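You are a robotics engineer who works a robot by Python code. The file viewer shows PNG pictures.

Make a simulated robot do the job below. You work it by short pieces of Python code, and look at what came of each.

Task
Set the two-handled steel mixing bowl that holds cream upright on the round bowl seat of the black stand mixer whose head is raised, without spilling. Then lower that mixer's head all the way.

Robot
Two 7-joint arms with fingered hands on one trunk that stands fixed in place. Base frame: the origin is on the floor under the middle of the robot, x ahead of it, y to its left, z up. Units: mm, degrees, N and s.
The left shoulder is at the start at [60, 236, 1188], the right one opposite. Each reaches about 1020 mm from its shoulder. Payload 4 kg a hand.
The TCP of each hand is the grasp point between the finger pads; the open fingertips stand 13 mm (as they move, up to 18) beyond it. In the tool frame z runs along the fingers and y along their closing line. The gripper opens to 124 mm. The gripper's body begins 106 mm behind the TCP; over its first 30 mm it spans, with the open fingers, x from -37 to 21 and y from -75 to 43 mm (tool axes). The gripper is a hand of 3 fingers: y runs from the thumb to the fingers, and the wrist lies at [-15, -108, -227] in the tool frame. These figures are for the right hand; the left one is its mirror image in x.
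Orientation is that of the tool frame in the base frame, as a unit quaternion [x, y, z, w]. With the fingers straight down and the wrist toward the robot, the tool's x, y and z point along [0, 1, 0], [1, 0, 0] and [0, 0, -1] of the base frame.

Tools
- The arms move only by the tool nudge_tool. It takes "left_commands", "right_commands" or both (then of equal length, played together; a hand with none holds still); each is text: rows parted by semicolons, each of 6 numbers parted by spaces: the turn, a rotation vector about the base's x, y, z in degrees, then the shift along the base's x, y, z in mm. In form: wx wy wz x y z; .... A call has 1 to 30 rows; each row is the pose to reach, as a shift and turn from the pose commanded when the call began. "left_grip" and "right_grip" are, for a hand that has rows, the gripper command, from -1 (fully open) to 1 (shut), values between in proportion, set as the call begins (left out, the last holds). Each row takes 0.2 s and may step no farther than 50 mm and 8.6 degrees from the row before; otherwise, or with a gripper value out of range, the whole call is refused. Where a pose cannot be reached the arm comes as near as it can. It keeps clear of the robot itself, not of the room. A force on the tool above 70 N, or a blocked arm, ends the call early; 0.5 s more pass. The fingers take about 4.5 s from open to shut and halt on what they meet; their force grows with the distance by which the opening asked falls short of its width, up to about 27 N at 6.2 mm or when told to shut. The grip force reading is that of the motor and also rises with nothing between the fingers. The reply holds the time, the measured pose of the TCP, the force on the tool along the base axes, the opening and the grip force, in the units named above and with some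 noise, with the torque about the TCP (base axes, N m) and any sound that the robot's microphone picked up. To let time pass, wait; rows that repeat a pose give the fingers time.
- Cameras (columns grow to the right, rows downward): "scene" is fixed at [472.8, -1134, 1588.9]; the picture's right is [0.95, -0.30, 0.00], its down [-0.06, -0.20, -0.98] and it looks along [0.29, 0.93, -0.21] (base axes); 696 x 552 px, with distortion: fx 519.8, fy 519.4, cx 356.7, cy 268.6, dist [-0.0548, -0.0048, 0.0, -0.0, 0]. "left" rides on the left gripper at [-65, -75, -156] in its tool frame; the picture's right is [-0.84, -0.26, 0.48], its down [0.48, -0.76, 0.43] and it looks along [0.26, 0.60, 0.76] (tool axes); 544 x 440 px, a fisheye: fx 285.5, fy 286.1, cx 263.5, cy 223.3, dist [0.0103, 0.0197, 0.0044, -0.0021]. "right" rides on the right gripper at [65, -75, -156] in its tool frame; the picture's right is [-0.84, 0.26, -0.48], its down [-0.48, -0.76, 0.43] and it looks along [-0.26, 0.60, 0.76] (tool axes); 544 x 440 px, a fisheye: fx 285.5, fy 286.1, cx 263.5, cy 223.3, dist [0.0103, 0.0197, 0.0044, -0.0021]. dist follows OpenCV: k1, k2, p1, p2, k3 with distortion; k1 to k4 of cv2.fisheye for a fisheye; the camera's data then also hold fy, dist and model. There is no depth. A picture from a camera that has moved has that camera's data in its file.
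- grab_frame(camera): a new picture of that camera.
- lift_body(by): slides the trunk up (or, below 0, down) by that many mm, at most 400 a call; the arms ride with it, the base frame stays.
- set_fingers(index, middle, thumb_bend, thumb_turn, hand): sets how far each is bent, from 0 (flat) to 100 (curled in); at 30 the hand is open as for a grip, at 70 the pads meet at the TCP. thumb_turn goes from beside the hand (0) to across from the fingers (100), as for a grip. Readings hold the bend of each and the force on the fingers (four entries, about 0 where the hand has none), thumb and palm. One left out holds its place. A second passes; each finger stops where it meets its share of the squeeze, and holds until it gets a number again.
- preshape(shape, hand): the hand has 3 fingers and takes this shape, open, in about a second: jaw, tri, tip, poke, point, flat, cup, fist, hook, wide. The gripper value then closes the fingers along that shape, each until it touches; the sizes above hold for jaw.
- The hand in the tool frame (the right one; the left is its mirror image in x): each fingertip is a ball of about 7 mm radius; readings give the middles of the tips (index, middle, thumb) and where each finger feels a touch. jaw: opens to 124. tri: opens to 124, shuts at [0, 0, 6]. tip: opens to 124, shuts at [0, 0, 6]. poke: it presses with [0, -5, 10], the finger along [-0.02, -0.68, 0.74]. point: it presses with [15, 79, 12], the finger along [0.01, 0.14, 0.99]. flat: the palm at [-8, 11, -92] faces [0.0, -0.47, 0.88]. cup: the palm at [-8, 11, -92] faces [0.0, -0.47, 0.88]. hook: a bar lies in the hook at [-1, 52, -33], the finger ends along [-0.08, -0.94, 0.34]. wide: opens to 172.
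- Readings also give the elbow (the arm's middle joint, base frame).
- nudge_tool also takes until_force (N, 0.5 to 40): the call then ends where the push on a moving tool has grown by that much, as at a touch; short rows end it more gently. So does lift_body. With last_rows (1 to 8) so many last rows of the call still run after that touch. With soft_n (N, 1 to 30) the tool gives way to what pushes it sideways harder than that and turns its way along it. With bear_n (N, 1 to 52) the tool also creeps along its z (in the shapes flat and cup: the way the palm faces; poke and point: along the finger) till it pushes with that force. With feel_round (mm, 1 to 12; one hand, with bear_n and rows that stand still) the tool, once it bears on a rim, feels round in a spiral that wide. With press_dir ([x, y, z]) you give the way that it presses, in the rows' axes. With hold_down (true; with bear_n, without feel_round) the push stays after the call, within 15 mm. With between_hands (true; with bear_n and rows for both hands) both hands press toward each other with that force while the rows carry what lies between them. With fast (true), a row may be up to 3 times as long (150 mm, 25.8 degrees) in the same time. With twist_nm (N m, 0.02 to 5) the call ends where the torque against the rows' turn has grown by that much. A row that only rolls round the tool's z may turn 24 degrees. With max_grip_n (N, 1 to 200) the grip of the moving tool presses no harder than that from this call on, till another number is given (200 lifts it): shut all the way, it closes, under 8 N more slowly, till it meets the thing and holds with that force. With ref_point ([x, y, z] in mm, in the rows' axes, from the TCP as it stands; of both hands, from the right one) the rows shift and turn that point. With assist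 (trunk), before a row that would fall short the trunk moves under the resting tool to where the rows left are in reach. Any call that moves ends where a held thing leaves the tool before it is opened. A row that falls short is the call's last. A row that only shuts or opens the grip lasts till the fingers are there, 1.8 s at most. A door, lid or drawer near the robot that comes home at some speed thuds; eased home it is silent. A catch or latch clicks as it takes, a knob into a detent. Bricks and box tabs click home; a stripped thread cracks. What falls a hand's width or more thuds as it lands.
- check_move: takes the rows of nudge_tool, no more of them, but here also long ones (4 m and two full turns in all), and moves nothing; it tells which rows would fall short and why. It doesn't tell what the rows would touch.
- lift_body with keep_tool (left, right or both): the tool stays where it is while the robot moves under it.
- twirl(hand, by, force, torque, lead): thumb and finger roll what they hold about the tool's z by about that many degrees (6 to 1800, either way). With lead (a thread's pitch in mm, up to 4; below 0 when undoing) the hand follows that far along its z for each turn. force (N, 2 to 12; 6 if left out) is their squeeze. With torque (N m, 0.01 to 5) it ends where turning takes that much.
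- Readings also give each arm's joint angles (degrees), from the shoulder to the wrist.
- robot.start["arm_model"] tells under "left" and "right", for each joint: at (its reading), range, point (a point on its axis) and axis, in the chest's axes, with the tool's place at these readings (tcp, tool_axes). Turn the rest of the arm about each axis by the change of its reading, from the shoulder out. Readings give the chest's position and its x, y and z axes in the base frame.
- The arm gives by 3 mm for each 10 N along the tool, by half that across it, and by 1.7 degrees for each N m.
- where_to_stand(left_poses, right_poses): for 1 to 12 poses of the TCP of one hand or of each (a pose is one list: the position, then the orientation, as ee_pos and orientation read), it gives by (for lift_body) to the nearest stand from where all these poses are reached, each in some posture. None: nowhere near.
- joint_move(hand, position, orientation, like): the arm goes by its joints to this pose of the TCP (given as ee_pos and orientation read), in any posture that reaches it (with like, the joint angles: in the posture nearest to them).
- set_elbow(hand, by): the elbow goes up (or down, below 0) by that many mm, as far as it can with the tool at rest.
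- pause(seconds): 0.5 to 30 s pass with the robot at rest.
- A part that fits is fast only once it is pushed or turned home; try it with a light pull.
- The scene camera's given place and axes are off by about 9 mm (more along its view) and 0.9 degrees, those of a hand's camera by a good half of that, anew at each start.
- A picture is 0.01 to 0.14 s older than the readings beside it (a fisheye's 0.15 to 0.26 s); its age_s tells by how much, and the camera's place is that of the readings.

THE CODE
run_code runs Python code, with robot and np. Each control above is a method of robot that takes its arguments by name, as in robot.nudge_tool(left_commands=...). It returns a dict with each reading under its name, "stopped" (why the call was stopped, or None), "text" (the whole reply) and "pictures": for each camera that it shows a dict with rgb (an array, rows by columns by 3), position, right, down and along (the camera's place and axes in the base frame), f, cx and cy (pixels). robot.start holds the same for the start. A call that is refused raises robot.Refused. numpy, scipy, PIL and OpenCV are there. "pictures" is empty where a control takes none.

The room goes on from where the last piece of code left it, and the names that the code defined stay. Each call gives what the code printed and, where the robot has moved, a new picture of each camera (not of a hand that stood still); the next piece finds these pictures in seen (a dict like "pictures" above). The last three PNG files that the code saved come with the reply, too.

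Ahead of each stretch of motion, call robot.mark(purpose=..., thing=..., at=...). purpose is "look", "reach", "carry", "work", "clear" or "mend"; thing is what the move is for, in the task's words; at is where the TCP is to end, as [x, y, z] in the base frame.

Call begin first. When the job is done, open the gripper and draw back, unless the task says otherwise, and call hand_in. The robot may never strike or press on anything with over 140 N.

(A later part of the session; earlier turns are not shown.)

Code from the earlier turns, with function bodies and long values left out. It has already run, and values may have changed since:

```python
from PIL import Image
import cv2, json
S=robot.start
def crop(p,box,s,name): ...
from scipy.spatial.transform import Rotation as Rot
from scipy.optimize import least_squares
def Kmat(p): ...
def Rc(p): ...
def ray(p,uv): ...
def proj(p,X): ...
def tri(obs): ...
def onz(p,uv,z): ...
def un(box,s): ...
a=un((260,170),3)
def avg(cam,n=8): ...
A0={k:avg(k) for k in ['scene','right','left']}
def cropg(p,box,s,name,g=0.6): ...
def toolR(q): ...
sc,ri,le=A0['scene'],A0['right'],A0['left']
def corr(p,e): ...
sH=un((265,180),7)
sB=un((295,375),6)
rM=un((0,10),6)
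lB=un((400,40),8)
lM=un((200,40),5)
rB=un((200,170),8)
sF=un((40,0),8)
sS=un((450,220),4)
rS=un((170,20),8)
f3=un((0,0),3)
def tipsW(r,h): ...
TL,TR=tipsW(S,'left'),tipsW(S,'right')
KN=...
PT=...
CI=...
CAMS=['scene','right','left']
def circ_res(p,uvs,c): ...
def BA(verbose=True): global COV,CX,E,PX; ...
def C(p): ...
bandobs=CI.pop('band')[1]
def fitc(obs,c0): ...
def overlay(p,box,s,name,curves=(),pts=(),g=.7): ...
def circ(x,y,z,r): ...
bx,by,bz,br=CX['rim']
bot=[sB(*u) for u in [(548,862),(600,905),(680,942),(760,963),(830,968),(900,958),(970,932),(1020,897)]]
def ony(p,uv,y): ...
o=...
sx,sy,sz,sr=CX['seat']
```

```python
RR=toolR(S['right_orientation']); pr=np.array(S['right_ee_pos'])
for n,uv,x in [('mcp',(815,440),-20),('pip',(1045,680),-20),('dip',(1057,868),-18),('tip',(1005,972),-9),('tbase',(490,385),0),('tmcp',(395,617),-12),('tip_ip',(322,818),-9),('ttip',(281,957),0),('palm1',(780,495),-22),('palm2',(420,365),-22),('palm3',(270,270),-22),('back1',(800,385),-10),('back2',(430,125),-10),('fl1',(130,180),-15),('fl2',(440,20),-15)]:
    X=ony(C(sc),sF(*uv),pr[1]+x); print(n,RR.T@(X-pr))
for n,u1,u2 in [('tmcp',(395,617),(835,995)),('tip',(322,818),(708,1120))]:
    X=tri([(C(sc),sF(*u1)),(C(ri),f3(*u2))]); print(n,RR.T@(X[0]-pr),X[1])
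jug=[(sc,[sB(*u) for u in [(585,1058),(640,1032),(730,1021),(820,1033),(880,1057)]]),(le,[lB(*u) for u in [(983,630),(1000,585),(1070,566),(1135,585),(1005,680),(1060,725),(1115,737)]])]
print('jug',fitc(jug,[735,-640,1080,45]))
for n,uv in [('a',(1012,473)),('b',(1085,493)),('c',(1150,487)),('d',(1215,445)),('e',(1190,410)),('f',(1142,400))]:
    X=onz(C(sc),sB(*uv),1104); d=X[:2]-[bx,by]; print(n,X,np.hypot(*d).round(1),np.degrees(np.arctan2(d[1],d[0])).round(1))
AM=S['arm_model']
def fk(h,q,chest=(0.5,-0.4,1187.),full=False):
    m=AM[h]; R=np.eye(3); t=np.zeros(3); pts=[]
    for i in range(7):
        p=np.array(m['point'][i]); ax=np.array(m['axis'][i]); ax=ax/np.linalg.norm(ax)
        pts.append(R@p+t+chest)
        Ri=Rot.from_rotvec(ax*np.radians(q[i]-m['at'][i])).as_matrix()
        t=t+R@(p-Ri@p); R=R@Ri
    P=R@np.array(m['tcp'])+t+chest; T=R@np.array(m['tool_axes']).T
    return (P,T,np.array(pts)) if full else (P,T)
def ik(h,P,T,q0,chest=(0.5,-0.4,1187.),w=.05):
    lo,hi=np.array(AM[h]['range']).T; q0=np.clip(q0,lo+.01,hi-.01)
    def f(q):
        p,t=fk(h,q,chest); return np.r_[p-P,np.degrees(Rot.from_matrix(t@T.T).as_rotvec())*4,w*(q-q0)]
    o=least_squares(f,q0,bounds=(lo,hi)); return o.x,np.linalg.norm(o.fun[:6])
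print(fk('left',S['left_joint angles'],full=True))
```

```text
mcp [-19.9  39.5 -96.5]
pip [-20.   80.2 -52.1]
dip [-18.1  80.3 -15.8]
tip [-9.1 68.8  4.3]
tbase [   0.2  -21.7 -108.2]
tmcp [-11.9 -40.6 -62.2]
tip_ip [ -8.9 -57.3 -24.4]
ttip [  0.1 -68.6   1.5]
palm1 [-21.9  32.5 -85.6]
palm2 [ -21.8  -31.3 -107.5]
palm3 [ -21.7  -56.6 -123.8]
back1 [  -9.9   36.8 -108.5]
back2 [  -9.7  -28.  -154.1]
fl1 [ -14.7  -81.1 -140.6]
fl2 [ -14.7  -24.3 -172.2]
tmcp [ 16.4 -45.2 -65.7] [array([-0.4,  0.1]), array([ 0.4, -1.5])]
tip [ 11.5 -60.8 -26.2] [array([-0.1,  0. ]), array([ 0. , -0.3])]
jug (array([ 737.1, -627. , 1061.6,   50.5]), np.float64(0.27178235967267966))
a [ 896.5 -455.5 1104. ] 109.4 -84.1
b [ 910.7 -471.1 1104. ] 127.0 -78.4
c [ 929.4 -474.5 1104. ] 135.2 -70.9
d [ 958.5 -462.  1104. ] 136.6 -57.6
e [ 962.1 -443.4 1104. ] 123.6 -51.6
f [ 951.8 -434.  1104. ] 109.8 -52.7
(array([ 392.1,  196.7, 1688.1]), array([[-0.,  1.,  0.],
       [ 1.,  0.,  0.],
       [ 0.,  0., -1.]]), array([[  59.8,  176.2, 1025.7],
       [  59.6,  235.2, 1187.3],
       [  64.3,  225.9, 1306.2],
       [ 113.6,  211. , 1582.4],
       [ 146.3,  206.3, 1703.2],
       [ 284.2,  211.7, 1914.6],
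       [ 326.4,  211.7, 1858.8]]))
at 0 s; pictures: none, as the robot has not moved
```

```python
def az(a): return np.array([np.cos(np.radians(a)),np.sin(np.radians(a)),0])
Z=np.array([0,0,1.])
def hold_pose(h,cen,a=78,pitch=8,phi=39.3,s=65,gap=0,rb=104.5):
    n=az(a)*(1 if h=='right' else -1)
    f=az(a-90)*np.cos(np.radians(pitch))-Z*np.sin(np.radians(pitch))
    ph=np.radians(phi); ft=np.array([0,np.cos(ph),np.sin(ph)]); nt=np.array([0,-np.sin(ph),np.cos(ph)])
    R=np.c_[f,n,np.cross(f,n)]@np.c_[ft,nt,[1,0,0]].T
    ct=np.array([0,39.5,-96.5])+ft*s+nt*(rb+9+gap)
    return np.array(cen)-R@ct,R
def quat(R): return Rot.from_matrix(R).as_quat().tolist()
CMD={h:(np.array(S[h+'_ee_pos'],float),toolR(S[h+'_orientation'])) for h in ['left','right']}
def rows(h,poses,frm=None):
    p0,R0=frm or CMD[h]
    return '; '.join(' '.join('%.2f'%v for v in np.r_[np.degrees(Rot.from_matrix(R@R0.T).as_rotvec()),p-p0]) for p,R in poses)
def slerp(R0,R1,t): return Rot.from_rotvec(Rot.from_matrix(R1@R0.T).as_rotvec()*t).as_matrix()@R0
def ease(n,k=.3):
    t=(np.arange(n)+.5)/n; v=np.minimum(1,np.minimum(t,1-t)/k); return np.cumsum(v)/v.sum()
def line(A,B,n,k=.3): return [(A[0]+(B[0]-A[0])*t,slerp(A[1],B[1],t)) for t in ease(n,k)]
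def sim(h,poses,q,chest=(0.5,-0.4,1187.),every=3):
    for i,(p,R) in enumerate(poses):
        q,e=ik(h,p,R,np.array(q),chest); pts=fk(h,q,chest,True)[2]
        if i%every==0 or i==len(poses)-1: print(h,i,p,'q',q,'err %.1f'%e,'elbow',pts[3],'wrist',pts[5])
    return q
pl={}
for h in ['left','right']:
    G=hold_pose(h,[bx,by,1025]); D=hold_pose(h,[sx,sy,1057])
    pl[h]=[G,D]
    q=sim(h,line(CMD[h],G,24),S[h+'_joint angles'],every=4); sim(h,line(G,D,8),q,every=4)
print(robot.where_to_stand(left_poses=[list(p)+quat(R) for p,R in pl['left']],right_poses=[list(p)+quat(R) for p,R in pl['right']])['text'])
print(robot.check_move(left_commands=rows('left',pl['left']),right_commands=rows('right',pl['right']))['text'])
```

```text
left 0 [ 396.5  195.8 1685.2] q [ 95.  -24.6  85.3  32.6  10.2 108.9  -0.9] err 0.0 elbow [ 112.5  211.  1582.6] wrist [ 288.9  212.5 1911.7]
left 4 [ 442.1  143.9 1619.9] q [ 75.2 -26.2  74.2  59.7  10.8  87.9   8.6] err 0.0 elbow [  53.5  199.2 1585.1] wrist [ 327.2  188.  1839. ]
left 8 [ 542.5   29.5 1476.3] q [ 75.2 -30.9  80.6  89.7  25.4  52.   18.6] err 0.0 elbow [  46.1  163.7 1580.1] wrist [ 408.   126.9 1665. ]
left 12 [ 652.1  -95.2 1319.7] q [105.8 -31.7 123.2 101.9  54.9  12.3   8.3] err 0.1 elbow [ 152.8  150.2 1566.4] wrist [ 493.5   43.4 1456.9]
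left 16 [ 761.6 -219.9 1163. ] q [112.3 -74.4 116.2  89.6 151.7  31.2 -36.7] err 0.0 elbow [ 239.1  -58.2 1390.5] wrist [ 579.4  -63.2 1236.7]
left 20 [ 837.6 -306.6 1054.3] q [129.  -84.  133.7  63.  164.   21.8 -45.3] err 42.0 elbow [ 332.2  -33.7 1301.2] wrist [ 650.  -130.9 1130.6]
left 23 [ 854.8 -326.1 1029.8] q [129.  -84.  135.6  62.2 164.   18.7 -44.1] err 70.4 elbow [ 331.6  -34.6 1300.6] wrist [ 645.3 -142.5 1128.9]
left 0 [ 853.3 -311.2 1031. ] q [129.  -84.  134.4  63.6 164.   20.5 -43.4] err 65.2 elbow [ 332.   -34.1 1301. ] wrist [ 647.1 -131.4 1125.7]
left 4 [ 827.2  -53.1 1051.4] q [129.  -84.  114.1  92.8 164.   54.5 -32.6] err 28.4 elbow [ 337.3  -24.7 1309.7] wrist [ 625.4   98.  1106.1]
left 7 [ 814.    77.4 1061.8] q [129.  -84.  105.7 105.5 164.   63.4 -29. ] err 47.7 elbow [ 338.4  -21.3 1314.2] wrist [ 582.4  189.2 1125.3]
right 0 [ 390.6 -207.9 1652. ] q [ 73.6 -24.9  68.2  51.7   6.9  98.5  -2.2] err 0.0 elbow [  50.6 -212.9 1586. ] wrist [ 282.7 -224.4 1878.5]
right 4 [ 436.3 -222.4 1590.1] q [ 63.  -26.6  55.2  71.8  11.7  80.7   0.5] err 0.0 elbow [  16.4 -215.5 1583.9] wrist [ 313.3 -260.8 1806. ]
right 8 [ 536.7 -254.2 1453.7] q [ 59.8 -23.2  48.4  99.7  24.2  46.6   0.9] err 0.0 elbow [  18.  -243.3 1584.6] wrist [ 378.1 -329.6 1633.6]
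right 12 [ 646.2 -288.9 1305. ] q [ 56.2   0.1  48.5 114.5  54.6   9.3 -24.6] err 0.3 elbow [  98.7 -377.9 1558.7] wrist [ 449.8 -382.  1431.2]
right 16 [ 755.8 -323.6 1156.3] q [  28.4   27.    13.2  111.   148.6   31.  -109.2] err 0.0 elbow [ 252.4 -440.1 1471.6] wrist [ 528.4 -408.2 1221.9]
right 20 [ 831.9 -347.6 1053. ] q [  31.    48.8   14.    96.9  152.3   44.1 -105.5] err 0.0 elbow [ 342.1 -465.3 1352.4] wrist [ 590.1 -411.5 1078.2]
right 23 [ 849.  -353.1 1029.8] q [  31.6   53.8   14.6   92.3  152.4   45.8 -103.8] err 0.0 elbow [ 357.3 -466.8 1320.5] wrist [ 604.9 -410.8 1046.5]
right 0 [ 847.5 -338.2 1031. ] q [  30.4   53.6   14.6   93.7  154.5   46.8 -105.4] err 0.0 elbow [ 360.3 -461.1 1323.7] wrist [ 603.4 -396.  1047.7]
right 4 [ 821.4  -80.2 1051.4] q [  42.1   90.8   65.8  101.7  164.    61.1 -172. ] err 22.8 elbow [ 378.6 -453.7 1084.9] wrist [ 576.8 -140.5 1037.9]
right 7 [ 808.2   50.4 1061.8] q [  27.4   96.7   65.6   96.3  164.    71.4 -172. ] err 28.6 elbow [ 425.1 -354.4 1077.7] wrist [ 564.1   -9.7 1040.9]
by: -100.0
left hand would fall short: row 1, 2 (row 1: joint 1, 2 at its end (1 is at the shoulder); short by 54.0 mm and 5.0 degrees; another posture of the arm reaches the last pose; with assist the robot looks for a place from which the rows are in reach)
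right hand would fall short: row 2 (row 2: the arm would meet the other arm; short by 14.0 mm and 0.0 degrees; another posture of the arm reaches the last pose; with assist the robot looks for a place from which the rows are in reach)
left fingertips at the last pose, as now bent (base frame): [[877.0, 104.0, 1062.0], [874.0, 105.0, 1045.0], [753.0, 43.0, 1069.0]]
right fingertips at the last pose, as now bent (base frame): [[855.0, -1.0, 1062.0], [853.0, 0.0, 1045.0], [767.0, 105.0, 1069.0]]
at 0 s; pictures: scene
```

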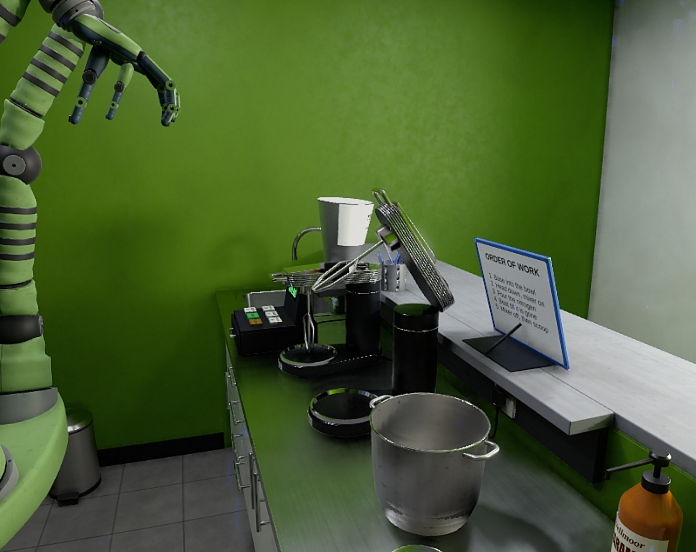

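```python
import time
PTS={h:np.array(AM[h]['point']) for h in AM}; AX={h:np.array(AM[h]['axis'])/np.linalg.norm(AM[h]['axis'],axis=1)[:,None] for h in AM}
def rodr(a,t):
    K=np.array([[0,-a[2],a[1]],[a[2],0,-a[0]],[-a[1],a[0],0]]); return np.eye(3)+np.sin(t)*K+(1-np.cos(t))*K@K
def fkj(h,q,cz=1187.):
    R=np.eye(3); t=np.array([1.5,-.2,cz]); P=[];A=[]
    dq=np.radians(np.array(q)-AM[h]['at'])
    for i in range(7):
        p=PTS[h][i]; P.append(R@p+t); A.append(R@AX[h][i])
        Ri=rodr(AX[h][i],dq[i]); t=t+R@(p-Ri@p); R=R@Ri
    p=R@np.array(AM[h]['tcp'])+t; T=R@np.array(AM[h]['tool_axes']).T
    P=np.array(P);A=np.array(A)
    J=np.r_[np.cross(A,p-P).T,A.T*250]
    return p,T,P,J
def rv(R): return Rot.from_matrix(R).as_rotvec()
LIM={h:np.array(AM[h]['range']).T for h in AM}
def ik2(h,Pd,Td,q,cz=1187.,it=40,cen=0.):
    lo,hi=LIM[h]; q=np.array(q,float)
    for i in range(it):
        p,T,P,J=fkj(h,q,cz); e=np.r_[Pd-p,250*rv(Td@T.T)]
        if np.linalg.norm(e)<.05 and (cen==0 or i>3): break
        Ji=J.T@np.linalg.inv(J@J.T+25*np.eye(6)); d=np.degrees(Ji@e)
        if cen and i<=3:
            u=(q-(lo+hi)/2)/((hi-lo)/2); d+=(np.eye(7)-Ji@J)@(-cen*u**7)
        d*=min(1,20/np.abs(d).max()); q=np.clip(q+d,lo,hi)
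    return q,np.linalg.norm(e)
def marg(h,q): lo,hi=LIM[h]; return np.minimum(q-lo,hi-q).min()
rng=np.random.default_rng(0)
def sols(h,P,T,cz,n=150):
    out=[]
    for i in range(n):
        q,e=ik2(h,P,T,rng.uniform(*LIM[h]),cz)
        if e<.5 and all(np.abs(q-o).max()>22 for o in out): out.append(q)
    return sorted(out,key=lambda q:(q[1]>0,q[5]>0,q[2]))
for h in ['left','right']:
    G,D=pl[h]
    for q in sols(h,*G,1187.):
        qq=q.copy(); m=marg(h,q); em=0
        for p,R in line(G,D,12,.01):
            qq,e=ik2(h,p,R,qq); m=min(m,marg(h,qq)); em=max(e,em)
        if m>5: print(h,q.round(),'el',fkj(h,q)[2][3].round(),'->',qq.round(),fkj(h,qq)[2][3].round(),'m %.0f e %.1f'%(m,em))
```

```text
left [-51. 102. -63.  48.  22. -21. 124.] el [ 328.  -62. 1187.] -> [-39.  81. -66.  98. -16. -72. 142.] [ 388.   42. 1309.] m 16 e 0.0
left [-46.  95. -42.  48.  22. -25. 101.] el [ 354.  -34. 1217.] -> [-29.  66. -47.  98. -24. -65. 123.] [ 401.  131. 1369.] m 23 e 0.0
left [-35.  90. -13.  48.  17. -29.  74.] el [ 392.   16. 1231.] -> [ -9.  55. -17.  98. -31. -55. 100.] [ 406.  261. 1387.] m 28 e 0.0
left [-25.  89.  10.  48.  12. -32.  55.] el [ 417.   58. 1217.] -> [ 11.  54.  10.  98. -33. -46.  81.] [ 401.  358. 1356.] m 29 e 0.0
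left [-10.  98.  51.  48.  -1. -34.  20.] el [ 439.  114. 1146.] -> [ 41.  72.  56.  98. -19. -29.  29.] [ 372.  485. 1202.] m 20 e 0.0
right [-23.  96. -86.  93.  -1. -68. 161.] el [ 439. -107. 1187.] -> [-68. 103. -76.  98.  18. -32. 153.] [ 240.  121. 1212.] m 11 e 0.0
right [-18.  76. -64.  93. -12. -66. 137.] el [ 442. -182. 1293.] -> [-59.  82. -55.  98.  29. -42. 116.] [ 293.   57. 1327.] m 35 e 0.0
right [ -2.  59. -34.  93. -21. -59. 111.] el [ 418. -306. 1352.] -> [-38.  65. -24.  98.  28. -56.  82.] [ 368.  -79. 1388.] m 43 e 0.0
right [ 34.  54.  19.  93. -28. -45.  73.] el [ 352. -478. 1313.] -> [ -1.  65.  25.  98.  15. -69.  45.] [ 437. -263. 1319.] m 43 e 0.0
right [ 50.  62.  42.  93. -26. -37.  51.] el [ 317. -536. 1249.] -> [ 12.  74.  43.  98.   8. -72.  29.] [ 447. -319. 1248.] m 43 e 0.0
right [ 63.  82.  71.  93. -11. -29.   8.] el [ 272. -567. 1115.] -> [ 26.  94.  68.  98.  -5. -73.   1.] [ 431. -356. 1098.] m 24 e 0.0
at 0 s; pictures: none, as the robot has not moved
```

```python
A_=78
def pre(h,back=200,up=110,gap=40):
    p,R=hold_pose(h,[bx,by,1025],a=A_,s=55,gap=gap); return p-az(A_-90)*back+Z*up,R
beat=np.array([PX[k] for k in ['btip','bL1','bR1','bL3','bR3','neck','hd1L','hd1R','hd2L','hd2R']])
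HP=np.array([[0,133,-20],[0,40,-96],[-15,-53,-156],[-15,-108,-227]])
QP={}
for h,likes in [('left',[[-25,85,10,80,12,-40,55],[-35,80,-13,80,10,-40,74],[-15,90,35,80,5,-40,35]]),('right',[[50,62,42,120,-26,-57,51],[63,80,65,120,-11,-50,15]])]:
    for lk in likes:
        P,T=pre(h); q,e=ik2(h,P,T,lk); print(h,P,q,e,'elbow',fkj(h,q)[2][3]); q0=np.array(S[h+'_joint angles'])
        QP.setdefault(h,[]).append(q)
        for t in np.linspace(0,1,9):
            p,R,pts,_=fkj(h,q0+(q-q0)*t); hp=p+HP@R.T
            u=(P-CMD[h][0]);u/=np.linalg.norm(u); d=p-CMD[h][0]
            print('   ',p.round(),'tip',hp[0].round(),'el',pts[3].round(),'dev %.0f'%np.linalg.norm(d-u*(d@u)),'beater %.0f'%np.linalg.norm(hp[:,None]-beat[None],axis=2).min())
```

```text
left [ 677.1 -247.4 1138.4] [-25.   56.7  13.5 104.5  15.6 -57.4  56.5] 0.00015060689159228306 elbow [ 376.9  151.3 1416.6]
    [ 393.  197. 1688.] tip [ 526.  197. 1708.] el [ 115.  211. 1582.] dev 2 beater 466
    [ 446.  254. 1722.] tip [ 568.  269. 1775.] el [  83.  279. 1584.] dev 73 beater 487
    [ 528.  296. 1728.] tip [ 640.  335. 1792.] el [  87.  345. 1571.] dev 166 beater 476
    [ 633.  301. 1696.] tip [ 741.  361. 1750.] el [ 125.  394. 1548.] dev 259 beater 412
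    [ 740.  247. 1624.] tip [ 848.  322. 1656.] el [ 188.  414. 1521.] dev 324 beater 289
    [ 817.  136. 1518.] tip [ 925.  216. 1526.] el [ 259.  396. 1494.] dev 334 beater 129
    [ 833.   -9. 1391.] tip [ 940.   72. 1380.] el [ 324.  341. 1468.] dev 275 beater 74
    [ 781. -149. 1259.] tip [ 888.  -68. 1240.] el [ 367.  255. 1443.] dev 155 beater 91
    [ 677. -247. 1138.] tip [ 785. -168. 1126.] el [ 377.  151. 1417.] dev 0 beater 248
left [ 677.1 -247.4 1138.4] [-43.5  56.2  -9.9 104.5  16.4 -52.9  75.8] 4.7139191872111255e-05 elbow [ 320.3   77.1 1446.5]
    [ 393.  197. 1688.] tip [ 526.  197. 1708.] el [ 115.  211. 1582.] dev 2 beater 466
    [ 439.  257. 1725.] tip [ 561.  278. 1777.] el [  79.  279. 1584.] dev 69 beater 496
    [ 523.  303. 1728.] tip [ 636.  350. 1784.] el [  85.  346. 1570.] dev 166 beater 482
    [ 638.  303. 1687.] tip [ 747.  371. 1725.] el [ 128.  391. 1549.] dev 263 beater 402
    [ 751.  237. 1603.] tip [ 860.  314. 1613.] el [ 195.  400. 1525.] dev 327 beater 260
    [ 824.  110. 1486.] tip [ 931.  190. 1471.] el [ 266.  366. 1504.] dev 326 beater 108
    [ 831.  -40. 1354.] tip [ 934.   41. 1325.] el [ 320.  291. 1486.] dev 254 beater 59
    [ 773. -168. 1230.] tip [ 876.  -86. 1202.] el [ 341.  189. 1468.] dev 134 beater 117
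    [ 677. -247. 1138.] tip [ 785. -168. 1126.] el [ 320.   77. 1446.] dev 0 beater 248
left [ 677.1 -247.4 1138.4] [ -5.9  64.9  38.6 104.5  12.6 -62.3  34.4] 0.000135400657869161 elbow [ 429.1  224.6 1341.4]
    [ 393.  197. 1688.] tip [ 526.  197. 1708.] el [ 115.  211. 1582.] dev 2 beater 466
    [ 454.  260. 1718.] tip [ 576.  269. 1772.] el [  88.  285. 1583.] dev 83 beater 479
    [ 538.  305. 1720.] tip [ 649.  335. 1790.] el [  94.  356. 1567.] dev 179 beater 470
    [ 642.  314. 1687.] tip [ 746.  366. 1755.] el [ 132.  411. 1539.] dev 272 beater 415
    [ 746.  269. 1618.] tip [ 849.  338. 1669.] el [ 194.  440. 1503.] dev 337 beater 309
    [ 822.  166. 1517.] tip [ 928.  245. 1546.] el [ 269.  434. 1464.] dev 350 beater 161
    [ 842.   23. 1395.] tip [ 949.  104. 1402.] el [ 341.  393. 1424.] dev 295 beater 78
    [ 792. -128. 1265.] tip [ 899.  -47. 1257.] el [ 399.  320. 1383.] dev 172 beater 71
    [ 677. -247. 1138.] tip [ 785. -168. 1126.] el [ 429.  225. 1341.] dev 0 beater 248
right [ 654.8 -352.7 1138.4] [ 68.7  33.5  49.3 130.8 -23.7 -48.8  58.6] 6.70063322735958e-05 elbow [ 175.6 -545.4 1412.2]
    [ 388. -208. 1654.] tip [ 521. -209. 1674.] el [  51. -212. 1586.] dev 1 beater 491
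    [ 483. -290. 1614.] tip [ 610. -319. 1646.] el [  64. -263. 1586.] dev 89 beater 480
    [ 563. -364. 1552.] tip [ 680. -418. 1590.] el [  77. -312. 1579.] dev 154 beater 506
    [ 626. -420. 1473.] tip [ 732. -494. 1513.] el [  92. -360. 1566.] dev 191 beater 538
    [ 672. -453. 1386.] tip [ 765. -542. 1424.] el [ 108. -405. 1546.] dev 197 beater 554
    [ 697. -458. 1301.] tip [ 780. -559. 1333.] el [ 125. -447. 1520.] dev 174 beater 558
    [ 703. -438. 1226.] tip [ 778. -547. 1248.] el [ 142. -485. 1489.] dev 127 beater 549
    [ 689. -399. 1170.] tip [ 758. -514. 1177.] el [ 159. -518. 1453.] dev 65 beater 540
    [ 655. -353. 1138.] tip [ 721. -469. 1126.] el [ 176. -545. 1412.] dev 0 beater 523
right [ 654.8 -352.7 1138.4] [ 86.3  59.4  77.5 130.8  -5.  -40.8  16.4] 8.335177723903317e-05 elbow [ 121.  -625.3 1252.5]
    [ 388. -208. 1654.] tip [ 521. -209. 1674.] el [  51. -212. 1586.] dev 1 beater 491
    [ 489. -292. 1599.] tip [ 620. -305. 1627.] el [  74. -282. 1584.] dev 87 beater 459
    [ 571. -358. 1522.] tip [ 698. -387. 1555.] el [  93. -351. 1568.] dev 140 beater 466
    [ 631. -402. 1432.] tip [ 753. -447. 1466.] el [ 109. -417. 1540.] dev 161 beater 474
    [ 671. -421. 1341.] tip [ 786. -484. 1374.] el [ 120. -478. 1500.] dev 153 beater 487
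    [ 691. -419. 1260.] tip [ 797. -498. 1287.] el [ 127. -531. 1449.] dev 124 beater 499
    [ 694. -401. 1198.] tip [ 789. -495. 1216.] el [ 129. -574. 1389.] dev 83 beater 508
    [ 681. -376. 1157.] tip [ 763. -483. 1162.] el [ 127. -606. 1323.] dev 40 beater 515
    [ 655. -353. 1138.] tip [ 721. -469. 1126.] el [ 121. -625. 1253.] dev 0 beater 523
at 0 s; pictures: none, as the robot has not moved
```

```python
r=robot.check_move(right_commands=rows('right',[pre('right')]+pl['right']))
print({k:v for k,v in r.items() if k!='pictures'})
for via in [(480,250,1400),(450,300,1400),(480,200,1350),(450,350,1450),(520,150,1300),(450,250,1250)]:
  for tr in [.5,1.]:
    P,T=pre('left'); V=(np.array(via,float),slerp(CMD['left'][1],T,tr))
    r=robot.check_move(left_commands=rows('left',[V,(P,T)]+pl['left'])); print(via,tr,r['text'].split('\n')[0][:170])
```

```text
{'stopped': None, 'text': 'right hand would fall short: row 3 (row 3: joint 1, 2 at its end (1 is at the shoulder); short by 231.0 mm and 0.0 degrees; another posture of the arm reaches the last pose; with assist the robot looks for a place from which the rows are in reach)\nright fingertips at the last pose, as now bent (base frame): [[855.0, -1.0, 1062.0], [853.0, 0.0, 1045.0], [767.0, 105.0, 1069.0]]', 'right hand would fall short': 'row 3 (row 3: joint 1, 2 at its end (1 is at the shoulder); short by 231.0 mm and 0.0 degrees; another posture of the arm reaches the last pose; with assist the robot looks for a place from which the rows are in reach)', 'right fingertips at the last pose, as now bent (base frame)': [[855.0, -1.0, 1062.0], [853.0, 0.0, 1045.0], [767.0, 105.0, 1069.0]]}
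(480, 250, 1400) 0.5 left hand would fall short: row 2, 3, 4 (row 2: joint 2, 5 at its end (1 is at the shoulder); short by 90.0 mm and 8.0 degrees; another posture of the arm reaches the las
(480, 250, 1400) 1.0 left hand would fall short: row 2, 3, 4 (row 2: joint 5, 7 at its end (1 is at the shoulder); short by 163.0 mm and 1.0 degrees; another posture of the arm reaches the la
(450, 300, 1400) 0.5 left hand would fall short: row 2, 3, 4 (row 2: joint 5, 7 at its end (1 is at the shoulder); short by 77.0 mm and 6.0 degrees; another posture of the arm reaches the las
(450, 300, 1400) 1.0 left hand would fall short: row 2, 3, 4 (row 2: joint 2, 5 at its end (1 is at the shoulder); short by 188.0 mm and 1.0 degrees; another posture of the arm reaches the la
(480, 200, 1350) 0.5 left hand would fall short: row 2, 3, 4 (row 2: joint 2, 5 at its end (1 is at the shoulder); short by 85.0 mm and 8.0 degrees; another posture of the arm reaches the las
(480, 200, 1350) 1.0 left hand would fall short: row 2, 3, 4 (row 2: joint 5, 7 at its end (1 is at the shoulder); short by 172.0 mm and 1.0 degrees; another posture of the arm reaches the la
(450, 350, 1450) 0.5 left hand would fall short: row 2, 3, 4 (row 2: joint 2, 5 at its end (1 is at the shoulder); short by 97.0 mm and 7.0 degrees; another posture of the arm reaches the las
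(450, 350, 1450) 1.0 left hand would fall short: row 2, 3, 4 (row 2: joint 2, 5 at its end (1 is at the shoulder); short by 177.0 mm and 1.0 degrees; another posture of the arm reaches the la
(520, 150, 1300) 0.5 every row is in reach
(520, 150, 1300) 1.0 left hand would fall short: row 2, 3, 4 (row 2: joint 5, 7 at its end (1 is at the shoulder); short by 187.0 mm and 1.0 degrees; another posture of the arm reaches the la
(450, 250, 1250) 0.5 left hand would fall short: row 2, 3, 4 (row 2: joint 5, 7 at its end (1 is at the shoulder); short by 82.0 mm and 8.0 degrees; another posture of the arm reaches the las
(450, 250, 1250) 1.0 left hand would fall short: row 1, 2, 3, 4 (row 1: joint 4 at its end (1 is at the shoulder); short by 45.0 mm and 9.0 degrees; another posture of the arm reaches the las
at 0 s; pictures: scene
```

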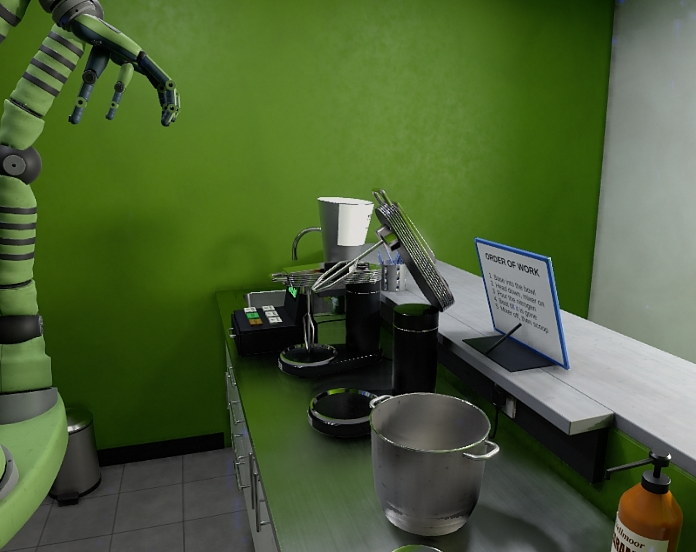

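```python
def jpath(h,q0,q,n=17):
    F=[fkj(h,q0+(q-q0)*t) for t in np.linspace(0,1,n)]
    P=np.array([f[0] for f in F]); u=P[-1]-P[0]; u/=np.linalg.norm(u); d=P-P[0]
    dev=np.linalg.norm(d-np.outer(d@u,u),axis=1).max()
    cl=min(np.linalg.norm((f[0]+HP@f[1].T)[:,None]-beat[None],axis=2).min() for f in F)
    return dev,cl,np.linalg.norm(np.diff(P,axis=0),axis=1).sum()
h='left'; P,T=pre(h); q0=np.array(S[h+'_joint angles']); res=[]
for i in range(1500):
    t=rng.uniform(.3,.9); M=CMD[h][0]+(P-CMD[h][0])*t+rng.normal(0,45,3); R=slerp(CMD[h][1],T,rng.uniform(.6,1))
    q,e=ik2(h,M,R,[rng.uniform(-20,80),rng.uniform(25,90),rng.uniform(0,90),115,0,-45,30])
    if e>.5 or q[1]<30 or q[5]>-25 or marg(h,q)<15: continue
    dev,cl,L=jpath(h,q0,q,9); res.append((L+np.linalg.norm(P-M),dev,cl,M,R,q))
res=[r for r in res if r[1]<185 and r[2]>170]; res.sort(key=lambda r:r[0]); print(len(res),np.linalg.norm(P-CMD[h][0]))
for r in res[:10]: print(np.array(r[:3]),r[3],'rot left %.0f'%np.degrees(np.linalg.norm(rv(T@r[4].T))),r[5],fkj(h,r[5])[2][3])
```

```text
0 761.6821130085976
at 0 s; pictures: none, as the robot has not moved
```

```python
res=[]
for i in range(4000):
    t=rng.uniform(.15,.8); M=CMD[h][0]+(P-CMD[h][0])*t+rng.normal(0,60,3)+[0,60,0]; R=slerp(CMD[h][1],T,rng.uniform(.5,1))
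    q,e=ik2(h,M,R,[rng.uniform(-20,100),rng.uniform(15,90),rng.uniform(0,110),115,0,-45,30])
    if e>.5 or q[1]<20 or q[5]>-20 or marg(h,q)<12: continue
    dev,cl,L=jpath(h,q0,q,9); res.append((L+np.linalg.norm(P-M),dev,cl,M,R,q))
print(len(res))
for lim in [120,150,180,220]:
  rr=sorted([r for r in res if r[1]<lim and r[2]>150],key=lambda r:r[0]); print(lim,len(rr))
  for r in rr[:5]: print(np.array(r[:3]),r[3],'rot left %.0f'%np.degrees(np.linalg.norm(rv(T@r[4].T))),r[5],fkj(h,r[5])[2][3])
```

```text
626
120 0
150 3
[877.  124.6 168.1] [ 577.1   44.7 1425.8] rot left 6 [ 74.8  20.8 109.5 125.3  56.1 -23.3   0.1] [ 129.9  472.  1501.7]
[890.6 138.1 157.9] [ 626.5  -12.2 1437.9] rot left 6 [ 42.6  20.3  81.5 115.5  56.9 -26.   -0.1] [ 192.2  426.9 1512.3]
[901.1 148.8 198.5] [ 555.8    1.6 1458.1] rot left 1 [ 59.9  28.3 109.  125.4  60.1 -39.5  -2.3] [ 181.4  483.9 1475.9]
180 28
[877.  124.6 168.1] [ 577.1   44.7 1425.8] rot left 6 [ 74.8  20.8 109.5 125.3  56.1 -23.3   0.1] [ 129.9  472.  1501.7]
[890.6 138.1 157.9] [ 626.5  -12.2 1437.9] rot left 6 [ 42.6  20.3  81.5 115.5  56.9 -26.   -0.1] [ 192.2  426.9 1512.3]
[895.7 156.7 163.3] [ 540.3  -30.3 1397. ] rot left 14 [ 55.2  21.2 101.5 127.2  65.4 -34.9  -9.7] [ 170.1  448.4 1507.1]
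[901.1 148.8 198.5] [ 555.8    1.6 1458.1] rot left 1 [ 59.9  28.3 109.  125.4  60.1 -39.5  -2.3] [ 181.4  483.9 1475.9]
[901.2 154.1 157.5] [ 604.   -23.6 1429.9] rot left 9 [ 44.9  24.6  89.5 117.6  63.6 -32.5 -11. ] [ 205.8  443.3 1496. ]
220 83
[877.  124.6 168.1] [ 577.1   44.7 1425.8] rot left 6 [ 74.8  20.8 109.5 125.3  56.1 -23.3   0.1] [ 129.9  472.  1501.7]
[890.6 138.1 157.9] [ 626.5  -12.2 1437.9] rot left 6 [ 42.6  20.3  81.5 115.5  56.9 -26.   -0.1] [ 192.2  426.9 1512.3]
[895.7 156.7 163.3] [ 540.3  -30.3 1397. ] rot left 14 [ 55.2  21.2 101.5 127.2  65.4 -34.9  -9.7] [ 170.1  448.4 1507.1]
[901.1 148.8 198.5] [ 555.8    1.6 1458.1] rot left 1 [ 59.9  28.3 109.  125.4  60.1 -39.5  -2.3] [ 181.4  483.9 1475.9]
[901.2 154.1 157.5] [ 604.   -23.6 1429.9] rot left 9 [ 44.9  24.6  89.5 117.6  63.6 -32.5 -11. ] [ 205.8  443.3 1496. ]
at 0 s; pictures: none, as the robot has not moved
```

```python
GR=hold_pose('right',[bx,by,1025],a=A_,s=55)
robot.mark(purpose='reach',thing='two-handled steel mixing bowl',at=[round(float(v)) for v in GR[0]])
r=robot.preshape(shape='flat',hand='right')
r=robot.preshape(shape='flat',hand='left')
print(r['text'])
```

```text
time_s: 1.8
left_ee_pos: [395.1, 198.1, 1688.3]
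left_orientation: [0.707, 0.708, -0.001, 0.0]
left_contact_force: [0.6, 0.7, 0.7]
left_torque: [0.0, -0.02, 0.01]
left_width: 118.2
left_grip_force: 0.0
left_shape: flat
left_bend: [2.0, 2.0, 91.0, 5.0]
left_finger forces: [0.0, 0.1, 0.0, 0.0, 0.1, 0.0]
left_fingertips: [[-12.2, 119.7, -24.0], [11.2, 129.3, -16.5], [-57.2, 74.9, -52.2]]
left_joint angles: [96.1, -24.6, 85.7, 30.9, 10.4, 110.1, -1.4]
left_elbow: [116.0, 210.9, 1583.0]
right_ee_pos: [389.0, -207.2, 1655.0]
right_orientation: [0.707, 0.707, 0.0, -0.001]
right_contact_force: [0.7, 0.5, 0.3]
right_torque: [-0.01, -0.03, 0.01]
right_width: 0.0
right_grip_force: 0.0
right_shape: flat
right_bend: [0.0, 0.0, 97.0, 0.0]
right_finger forces: [0.0, 0.2, 0.1, 0.0, 0.0, 0.0]
right_fingertips: [[12.1, 120.8, -27.1], [-11.7, 132.9, -19.8], [46.7, 80.7, -54.1]]
right_joint angles: [73.8, -25.0, 68.4, 51.0, 6.8, 99.2, -2.4]
right_elbow: [51.7, -210.9, 1583.5]
trunk travel left (down, up): [-551.0, 39.0]
chest position: [0.6, -0.4, 1187.0]
chest axes: [[1.0, 0.0, -0.0008], [0.0, 1.0, 0.0], [0.0008, 0.0, 1.0]]
at 2 s; pictures: scene, right, left
```

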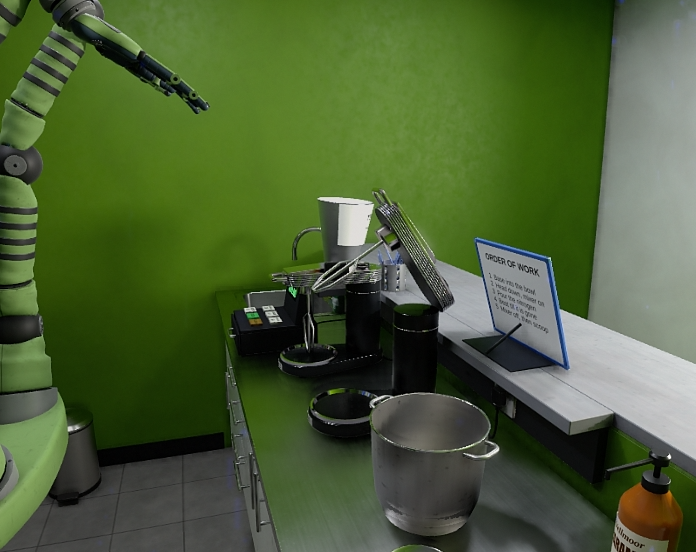

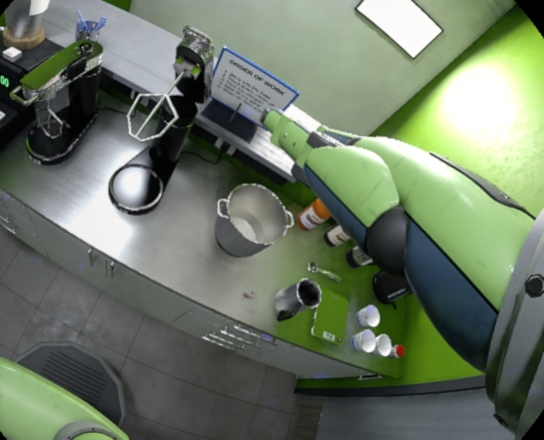

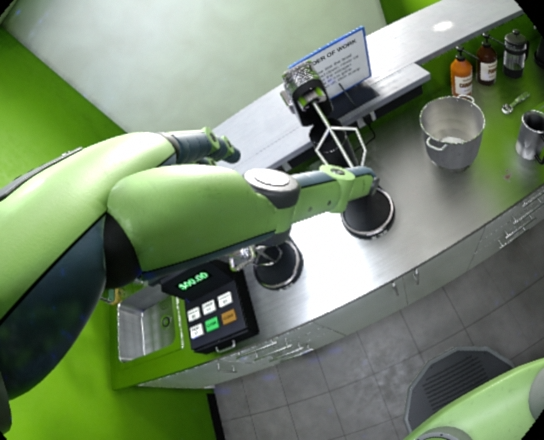

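```python
def hold2(h,cen,a=78,pitch=8,s=58,gap=0,rb=104.5,roll=5,toe=2,phi=39.3):
    sg=1 if h=='right' else -1
    n0=az(a)*sg; f0=az(a-90)
    Rt=Rot.from_rotvec(Z*np.radians(toe*sg)).as_matrix()@Rot.from_rotvec(f0*np.radians(roll*sg)).as_matrix()
    f=Rt@(f0*np.cos(np.radians(pitch))-Z*np.sin(np.radians(pitch))); n=Rt@n0
    ph=np.radians(phi); ft=np.array([0,np.cos(ph),np.sin(ph)]); nt=np.array([0,-np.sin(ph),np.cos(ph)])
    R=np.c_[f,n,np.cross(f,n)]@np.c_[ft,nt,[1,0,0]].T
    ct=np.array([0,39.5,-96.5])+ft*s+nt*9
    return np.array(cen)-n0*(rb+gap)-R@ct,R
def pre(h,back=200,up=140,gap=30):
    p,R=hold2(h,[bx,by,1020],gap=gap); return p-az(-12)*back+Z*up,R
def show(r,hs=('left','right')):
    print('t',r['time_s'],'stopped',r['stopped'],'chest',r['chest position'])
    for h in hs:
        R=toolR(r[h+'_orientation'])
        print(h,r[h+'_ee_pos'],'dev',np.array(r[h+'_ee_pos'])-CMD[h][0],'rot',np.degrees(rv(R@CMD[h][1].T)),'F',r[h+'_contact_force'],'T',r[h+'_torque'],'\n   ff',r[h+'_finger forces'],'q',r[h+'_joint angles'],'el',r[h+'_elbow'],'\n   tips',r[h+'_fingertips'],'w',r[h+'_width'],'gf',r[h+'_grip_force'])
    ex={k:v for k,v in r.items() if k not in S}
    if ex: print(ex)
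P,T=pre('right'); q,e=ik2('right',P,T,[63,80,65,120,-11,-50,15]); print(P,q,e,jpath('right',np.array(r['right_joint angles']),q), T@[0,-.633,.774])
r=robot.joint_move(hand='right',position=P.tolist(),orientation=quat(T),like=q.tolist())
CMD['right']=(P,T); show(r)
```

```text
[ 650.5 -343.3 1171.7] [ 87.7  58.9  81.8 131.3  -2.2 -37.7  19.2] 0.00014587730279223333 (np.float64(146.14807315280618), np.float64(451.47056763969175), np.float64(686.4217081551797)) [0.2 1.  0.1]
t 7.7 stopped None chest [1.6, -1.5, 1188.1]
left [395.3, 195.1, 1687.8] dev [ 0.7 -2.9 -0.1] rot [ 0.2  0.2 -0. ] F [0.8, -0.5, 0.0] T [0.01, 0.02, 0.02] 
   ff [0.1, 0.0, 0.0, 0.1, 0.0, 0.0] q [95.0, -24.6, 85.2, 31.9, 9.9, 109.5, -1.3] el [114.4, 211.1, 1586.1] 
   tips [[-11.4, 121.0, -26.1], [10.8, 133.0, -20.3], [-48.1, 81.6, -53.4]] w 0.0 gf 0.0
right [650.4, -344.2, 1171.6] dev [-0.1 -0.9 -0.1] rot [-0.1  0.1  0.2] F [-0.1, 0.3, -0.4] T [0.02, -0.02, 0.0] 
   ff [0.0, 0.0, 0.0, 0.0, 0.1, 0.1] q [87.6, 57.8, 81.3, 131.4, -3.0, -37.6, 20.7] el [111.7, -625.1, 1268.6] 
   tips [[11.3, 120.3, -27.3], [-11.7, 132.9, -19.8], [47.8, 80.4, -54.3]] w 117.9 gf 0.1
at 8 s; pictures: scene, right, left
```

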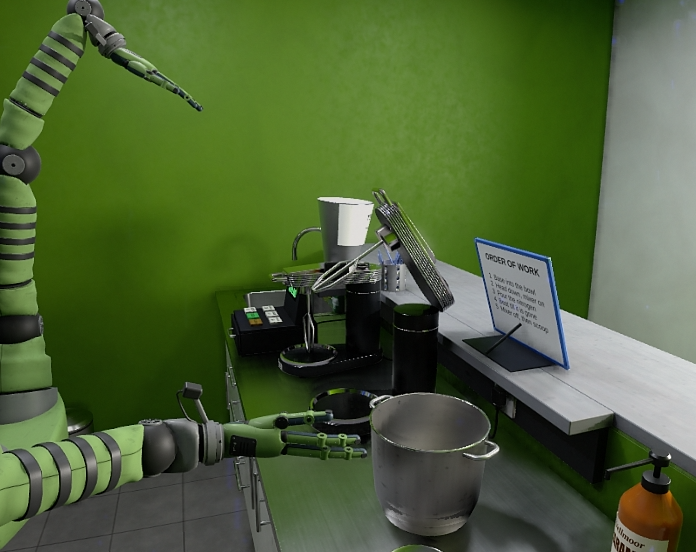

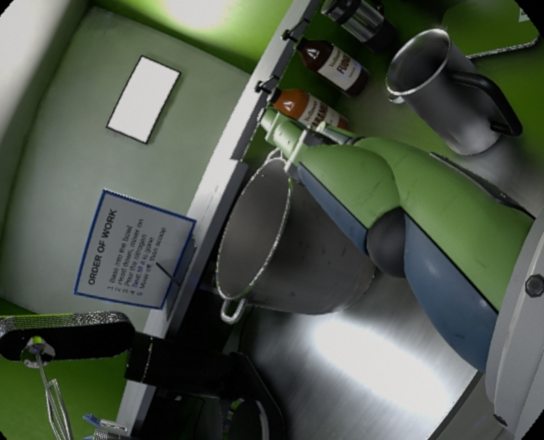

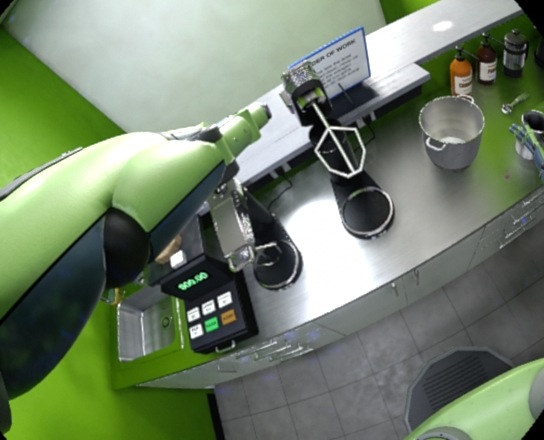

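```python
def snap(cam,n=4):
    p=avg(cam,n); p['cam']=cam; return p
r1=r; sc1=snap('scene'); ri1=snap('right')
h='left'; P,T=pre(h); M=np.array([530.,10,1420])
for lk in [[55,30,100,132,60,-40,0],[45,38,85,130,45,-45,10],[30,40,70,130,40,-50,20]]:
    q,e=ik2(h,M,T,lk); print(q,e,jpath(h,np.array(r['left_joint angles']),q),fkj(h,q)[2][3])
    qq=q
    for p,R in line((M,T),(P,T),10)+line((P,T),hold2(h,[bx,by,1020]),10): qq,e=ik2(h,p,R,qq)
    print('   ->',qq,e)
```

```text
[ 62.4  35.3 110.6 134.4  49.5 -43.1   8.9] 0.0006018220614928281 (np.float64(155.91117265811604), np.float64(175.624491853291), np.float64(503.3873910269946)) [ 194.4  515.2 1439.1]
   -> [ -9.8  99.3  52.4  45.2  -7.1 -29.8  28.6] 0.0012230426511970205
[ 65.1  31.3 110.7 134.4  47.6 -39.7  13.5] 0.02097555652671001 (np.float64(150.4590358659311), np.float64(175.64215035030793), np.float64(495.92592251743645)) [ 175.7  505.7 1458. ]
   -> [-10.4  98.5  49.9  45.2  -6.5 -29.9  30.8] 0.0011899556155278938
[ 72.6  22.7 112.9 134.4  41.6 -32.9  25.1] 0.00018660521606780875 (np.float64(140.47951928180166), np.float64(175.62419552696096), np.float64(483.97864910659786)) [ 136.7  478.2 1495.3]
   -> [-12.2  96.7  43.9  45.2  -4.9 -30.2  36.1] 0.001116425588946994
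at 8 s; pictures: none, as the robot has not moved
```

```python
GL=hold2('left',[bx,by,1020])
robot.mark(purpose='reach',thing='two-handled steel mixing bowl',at=[round(float(v)) for v in GL[0]])
M=np.array([525.,0,1425]); q,e=ik2('left',M,T,[58,35,107,134,49,-43,9]); print(q,jpath('left',np.array(r['left_joint angles']),q))
r=robot.joint_move(hand='left',position=M.tolist(),orientation=quat(T),like=q.tolist())
CMD['left']=(M,T); show(r)
r2=r; sc2=snap('scene'); le2=snap('left')
```

```text
[ 60.6  34.5 110.6 134.2  50.5 -44.4   9.2] (np.float64(157.24914956279866), np.float64(182.71590879602618), np.float64(505.1517354857918))
t 13.1 stopped None chest [2.4, 0.1, 1188.5]
left [525.3, -0.3, 1425.9] dev [ 0.3 -0.3  0.9] rot [ 0.   0.  -0.3] F [-0.3, -0.5, 0.5] T [0.03, 0.03, -0.01] 
   ff [0.0, 0.1, 0.0, 0.1, 0.0, 0.0] q [61.5, 34.0, 111.1, 134.2, 50.5, -43.5, 9.7] el [189.5, 509.6, 1446.9] 
   tips [[-11.4, 121.0, -26.1], [10.8, 133.0, -20.3], [-48.1, 81.6, -53.4]] w 0.0 gf 0.1
right [649.4, -343.0, 1171.7] dev [-1.1  0.3 -0. ] rot [-0.1  0.1  0.2] F [-0.8, -0.1, 0.8] T [-0.01, 0.0, 0.01] 
   ff [0.0, 0.1, 0.1, 0.0, 0.0, 0.0] q [87.6, 57.8, 81.3, 131.4, -3.0, -37.6, 20.8] el [111.7, -625.1, 1268.6] 
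   tips [[11.3, 120.3, -27.3], [-11.7, 132.9, -19.8], [47.8, 80.4, -54.3]] w 117.9 gf 0.0
at 13 s; pictures: scene, left
```

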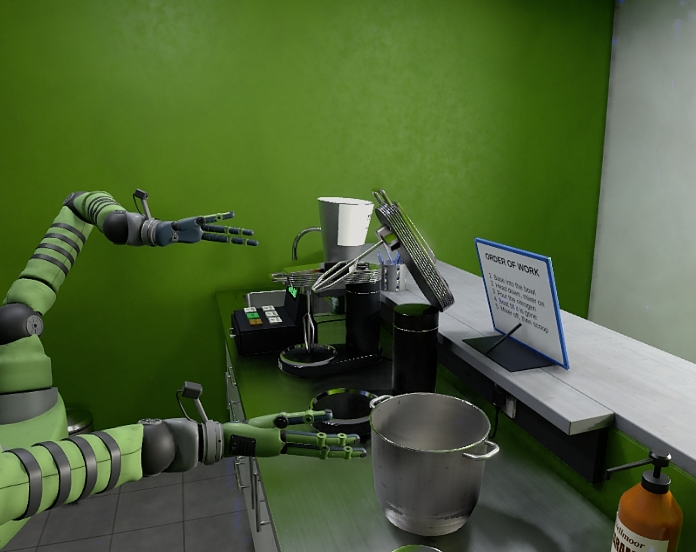

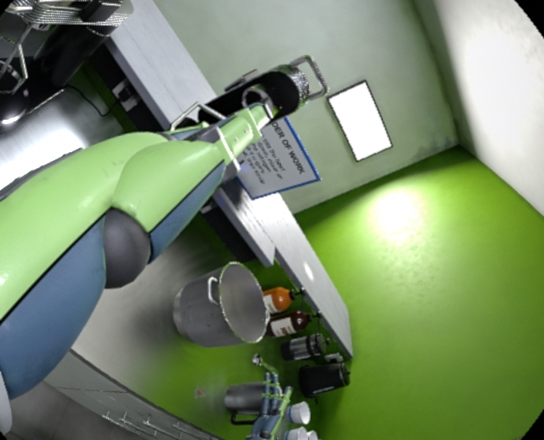

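```python
cur=[circ(bx,by,bz,br),circ(bx,by,918,78),circ(sx,sy,sz,sr)]
overlay(ri1,(60,120,400,440),4,'a.png',cur,[PX[k] for k in ['signTR','signTL','signBR','rodtop','shelf1','hLm','hRm','neck']])
overlay(le2,(150,40,400,400),4,'b.png',cur[:2],[PX[k] for k in ['signTR','signBR','shelf1','shelf2','hLm','hd1L','hd1R','stain','pump']])
overlay(sc2,(180,190,400,480),5,'c.png',[],list(tipsW(r2,'left'))+list(tipsW(r2,'right')))
```

```text
at 13 s; pictures: a.png, b.png, c.png
```

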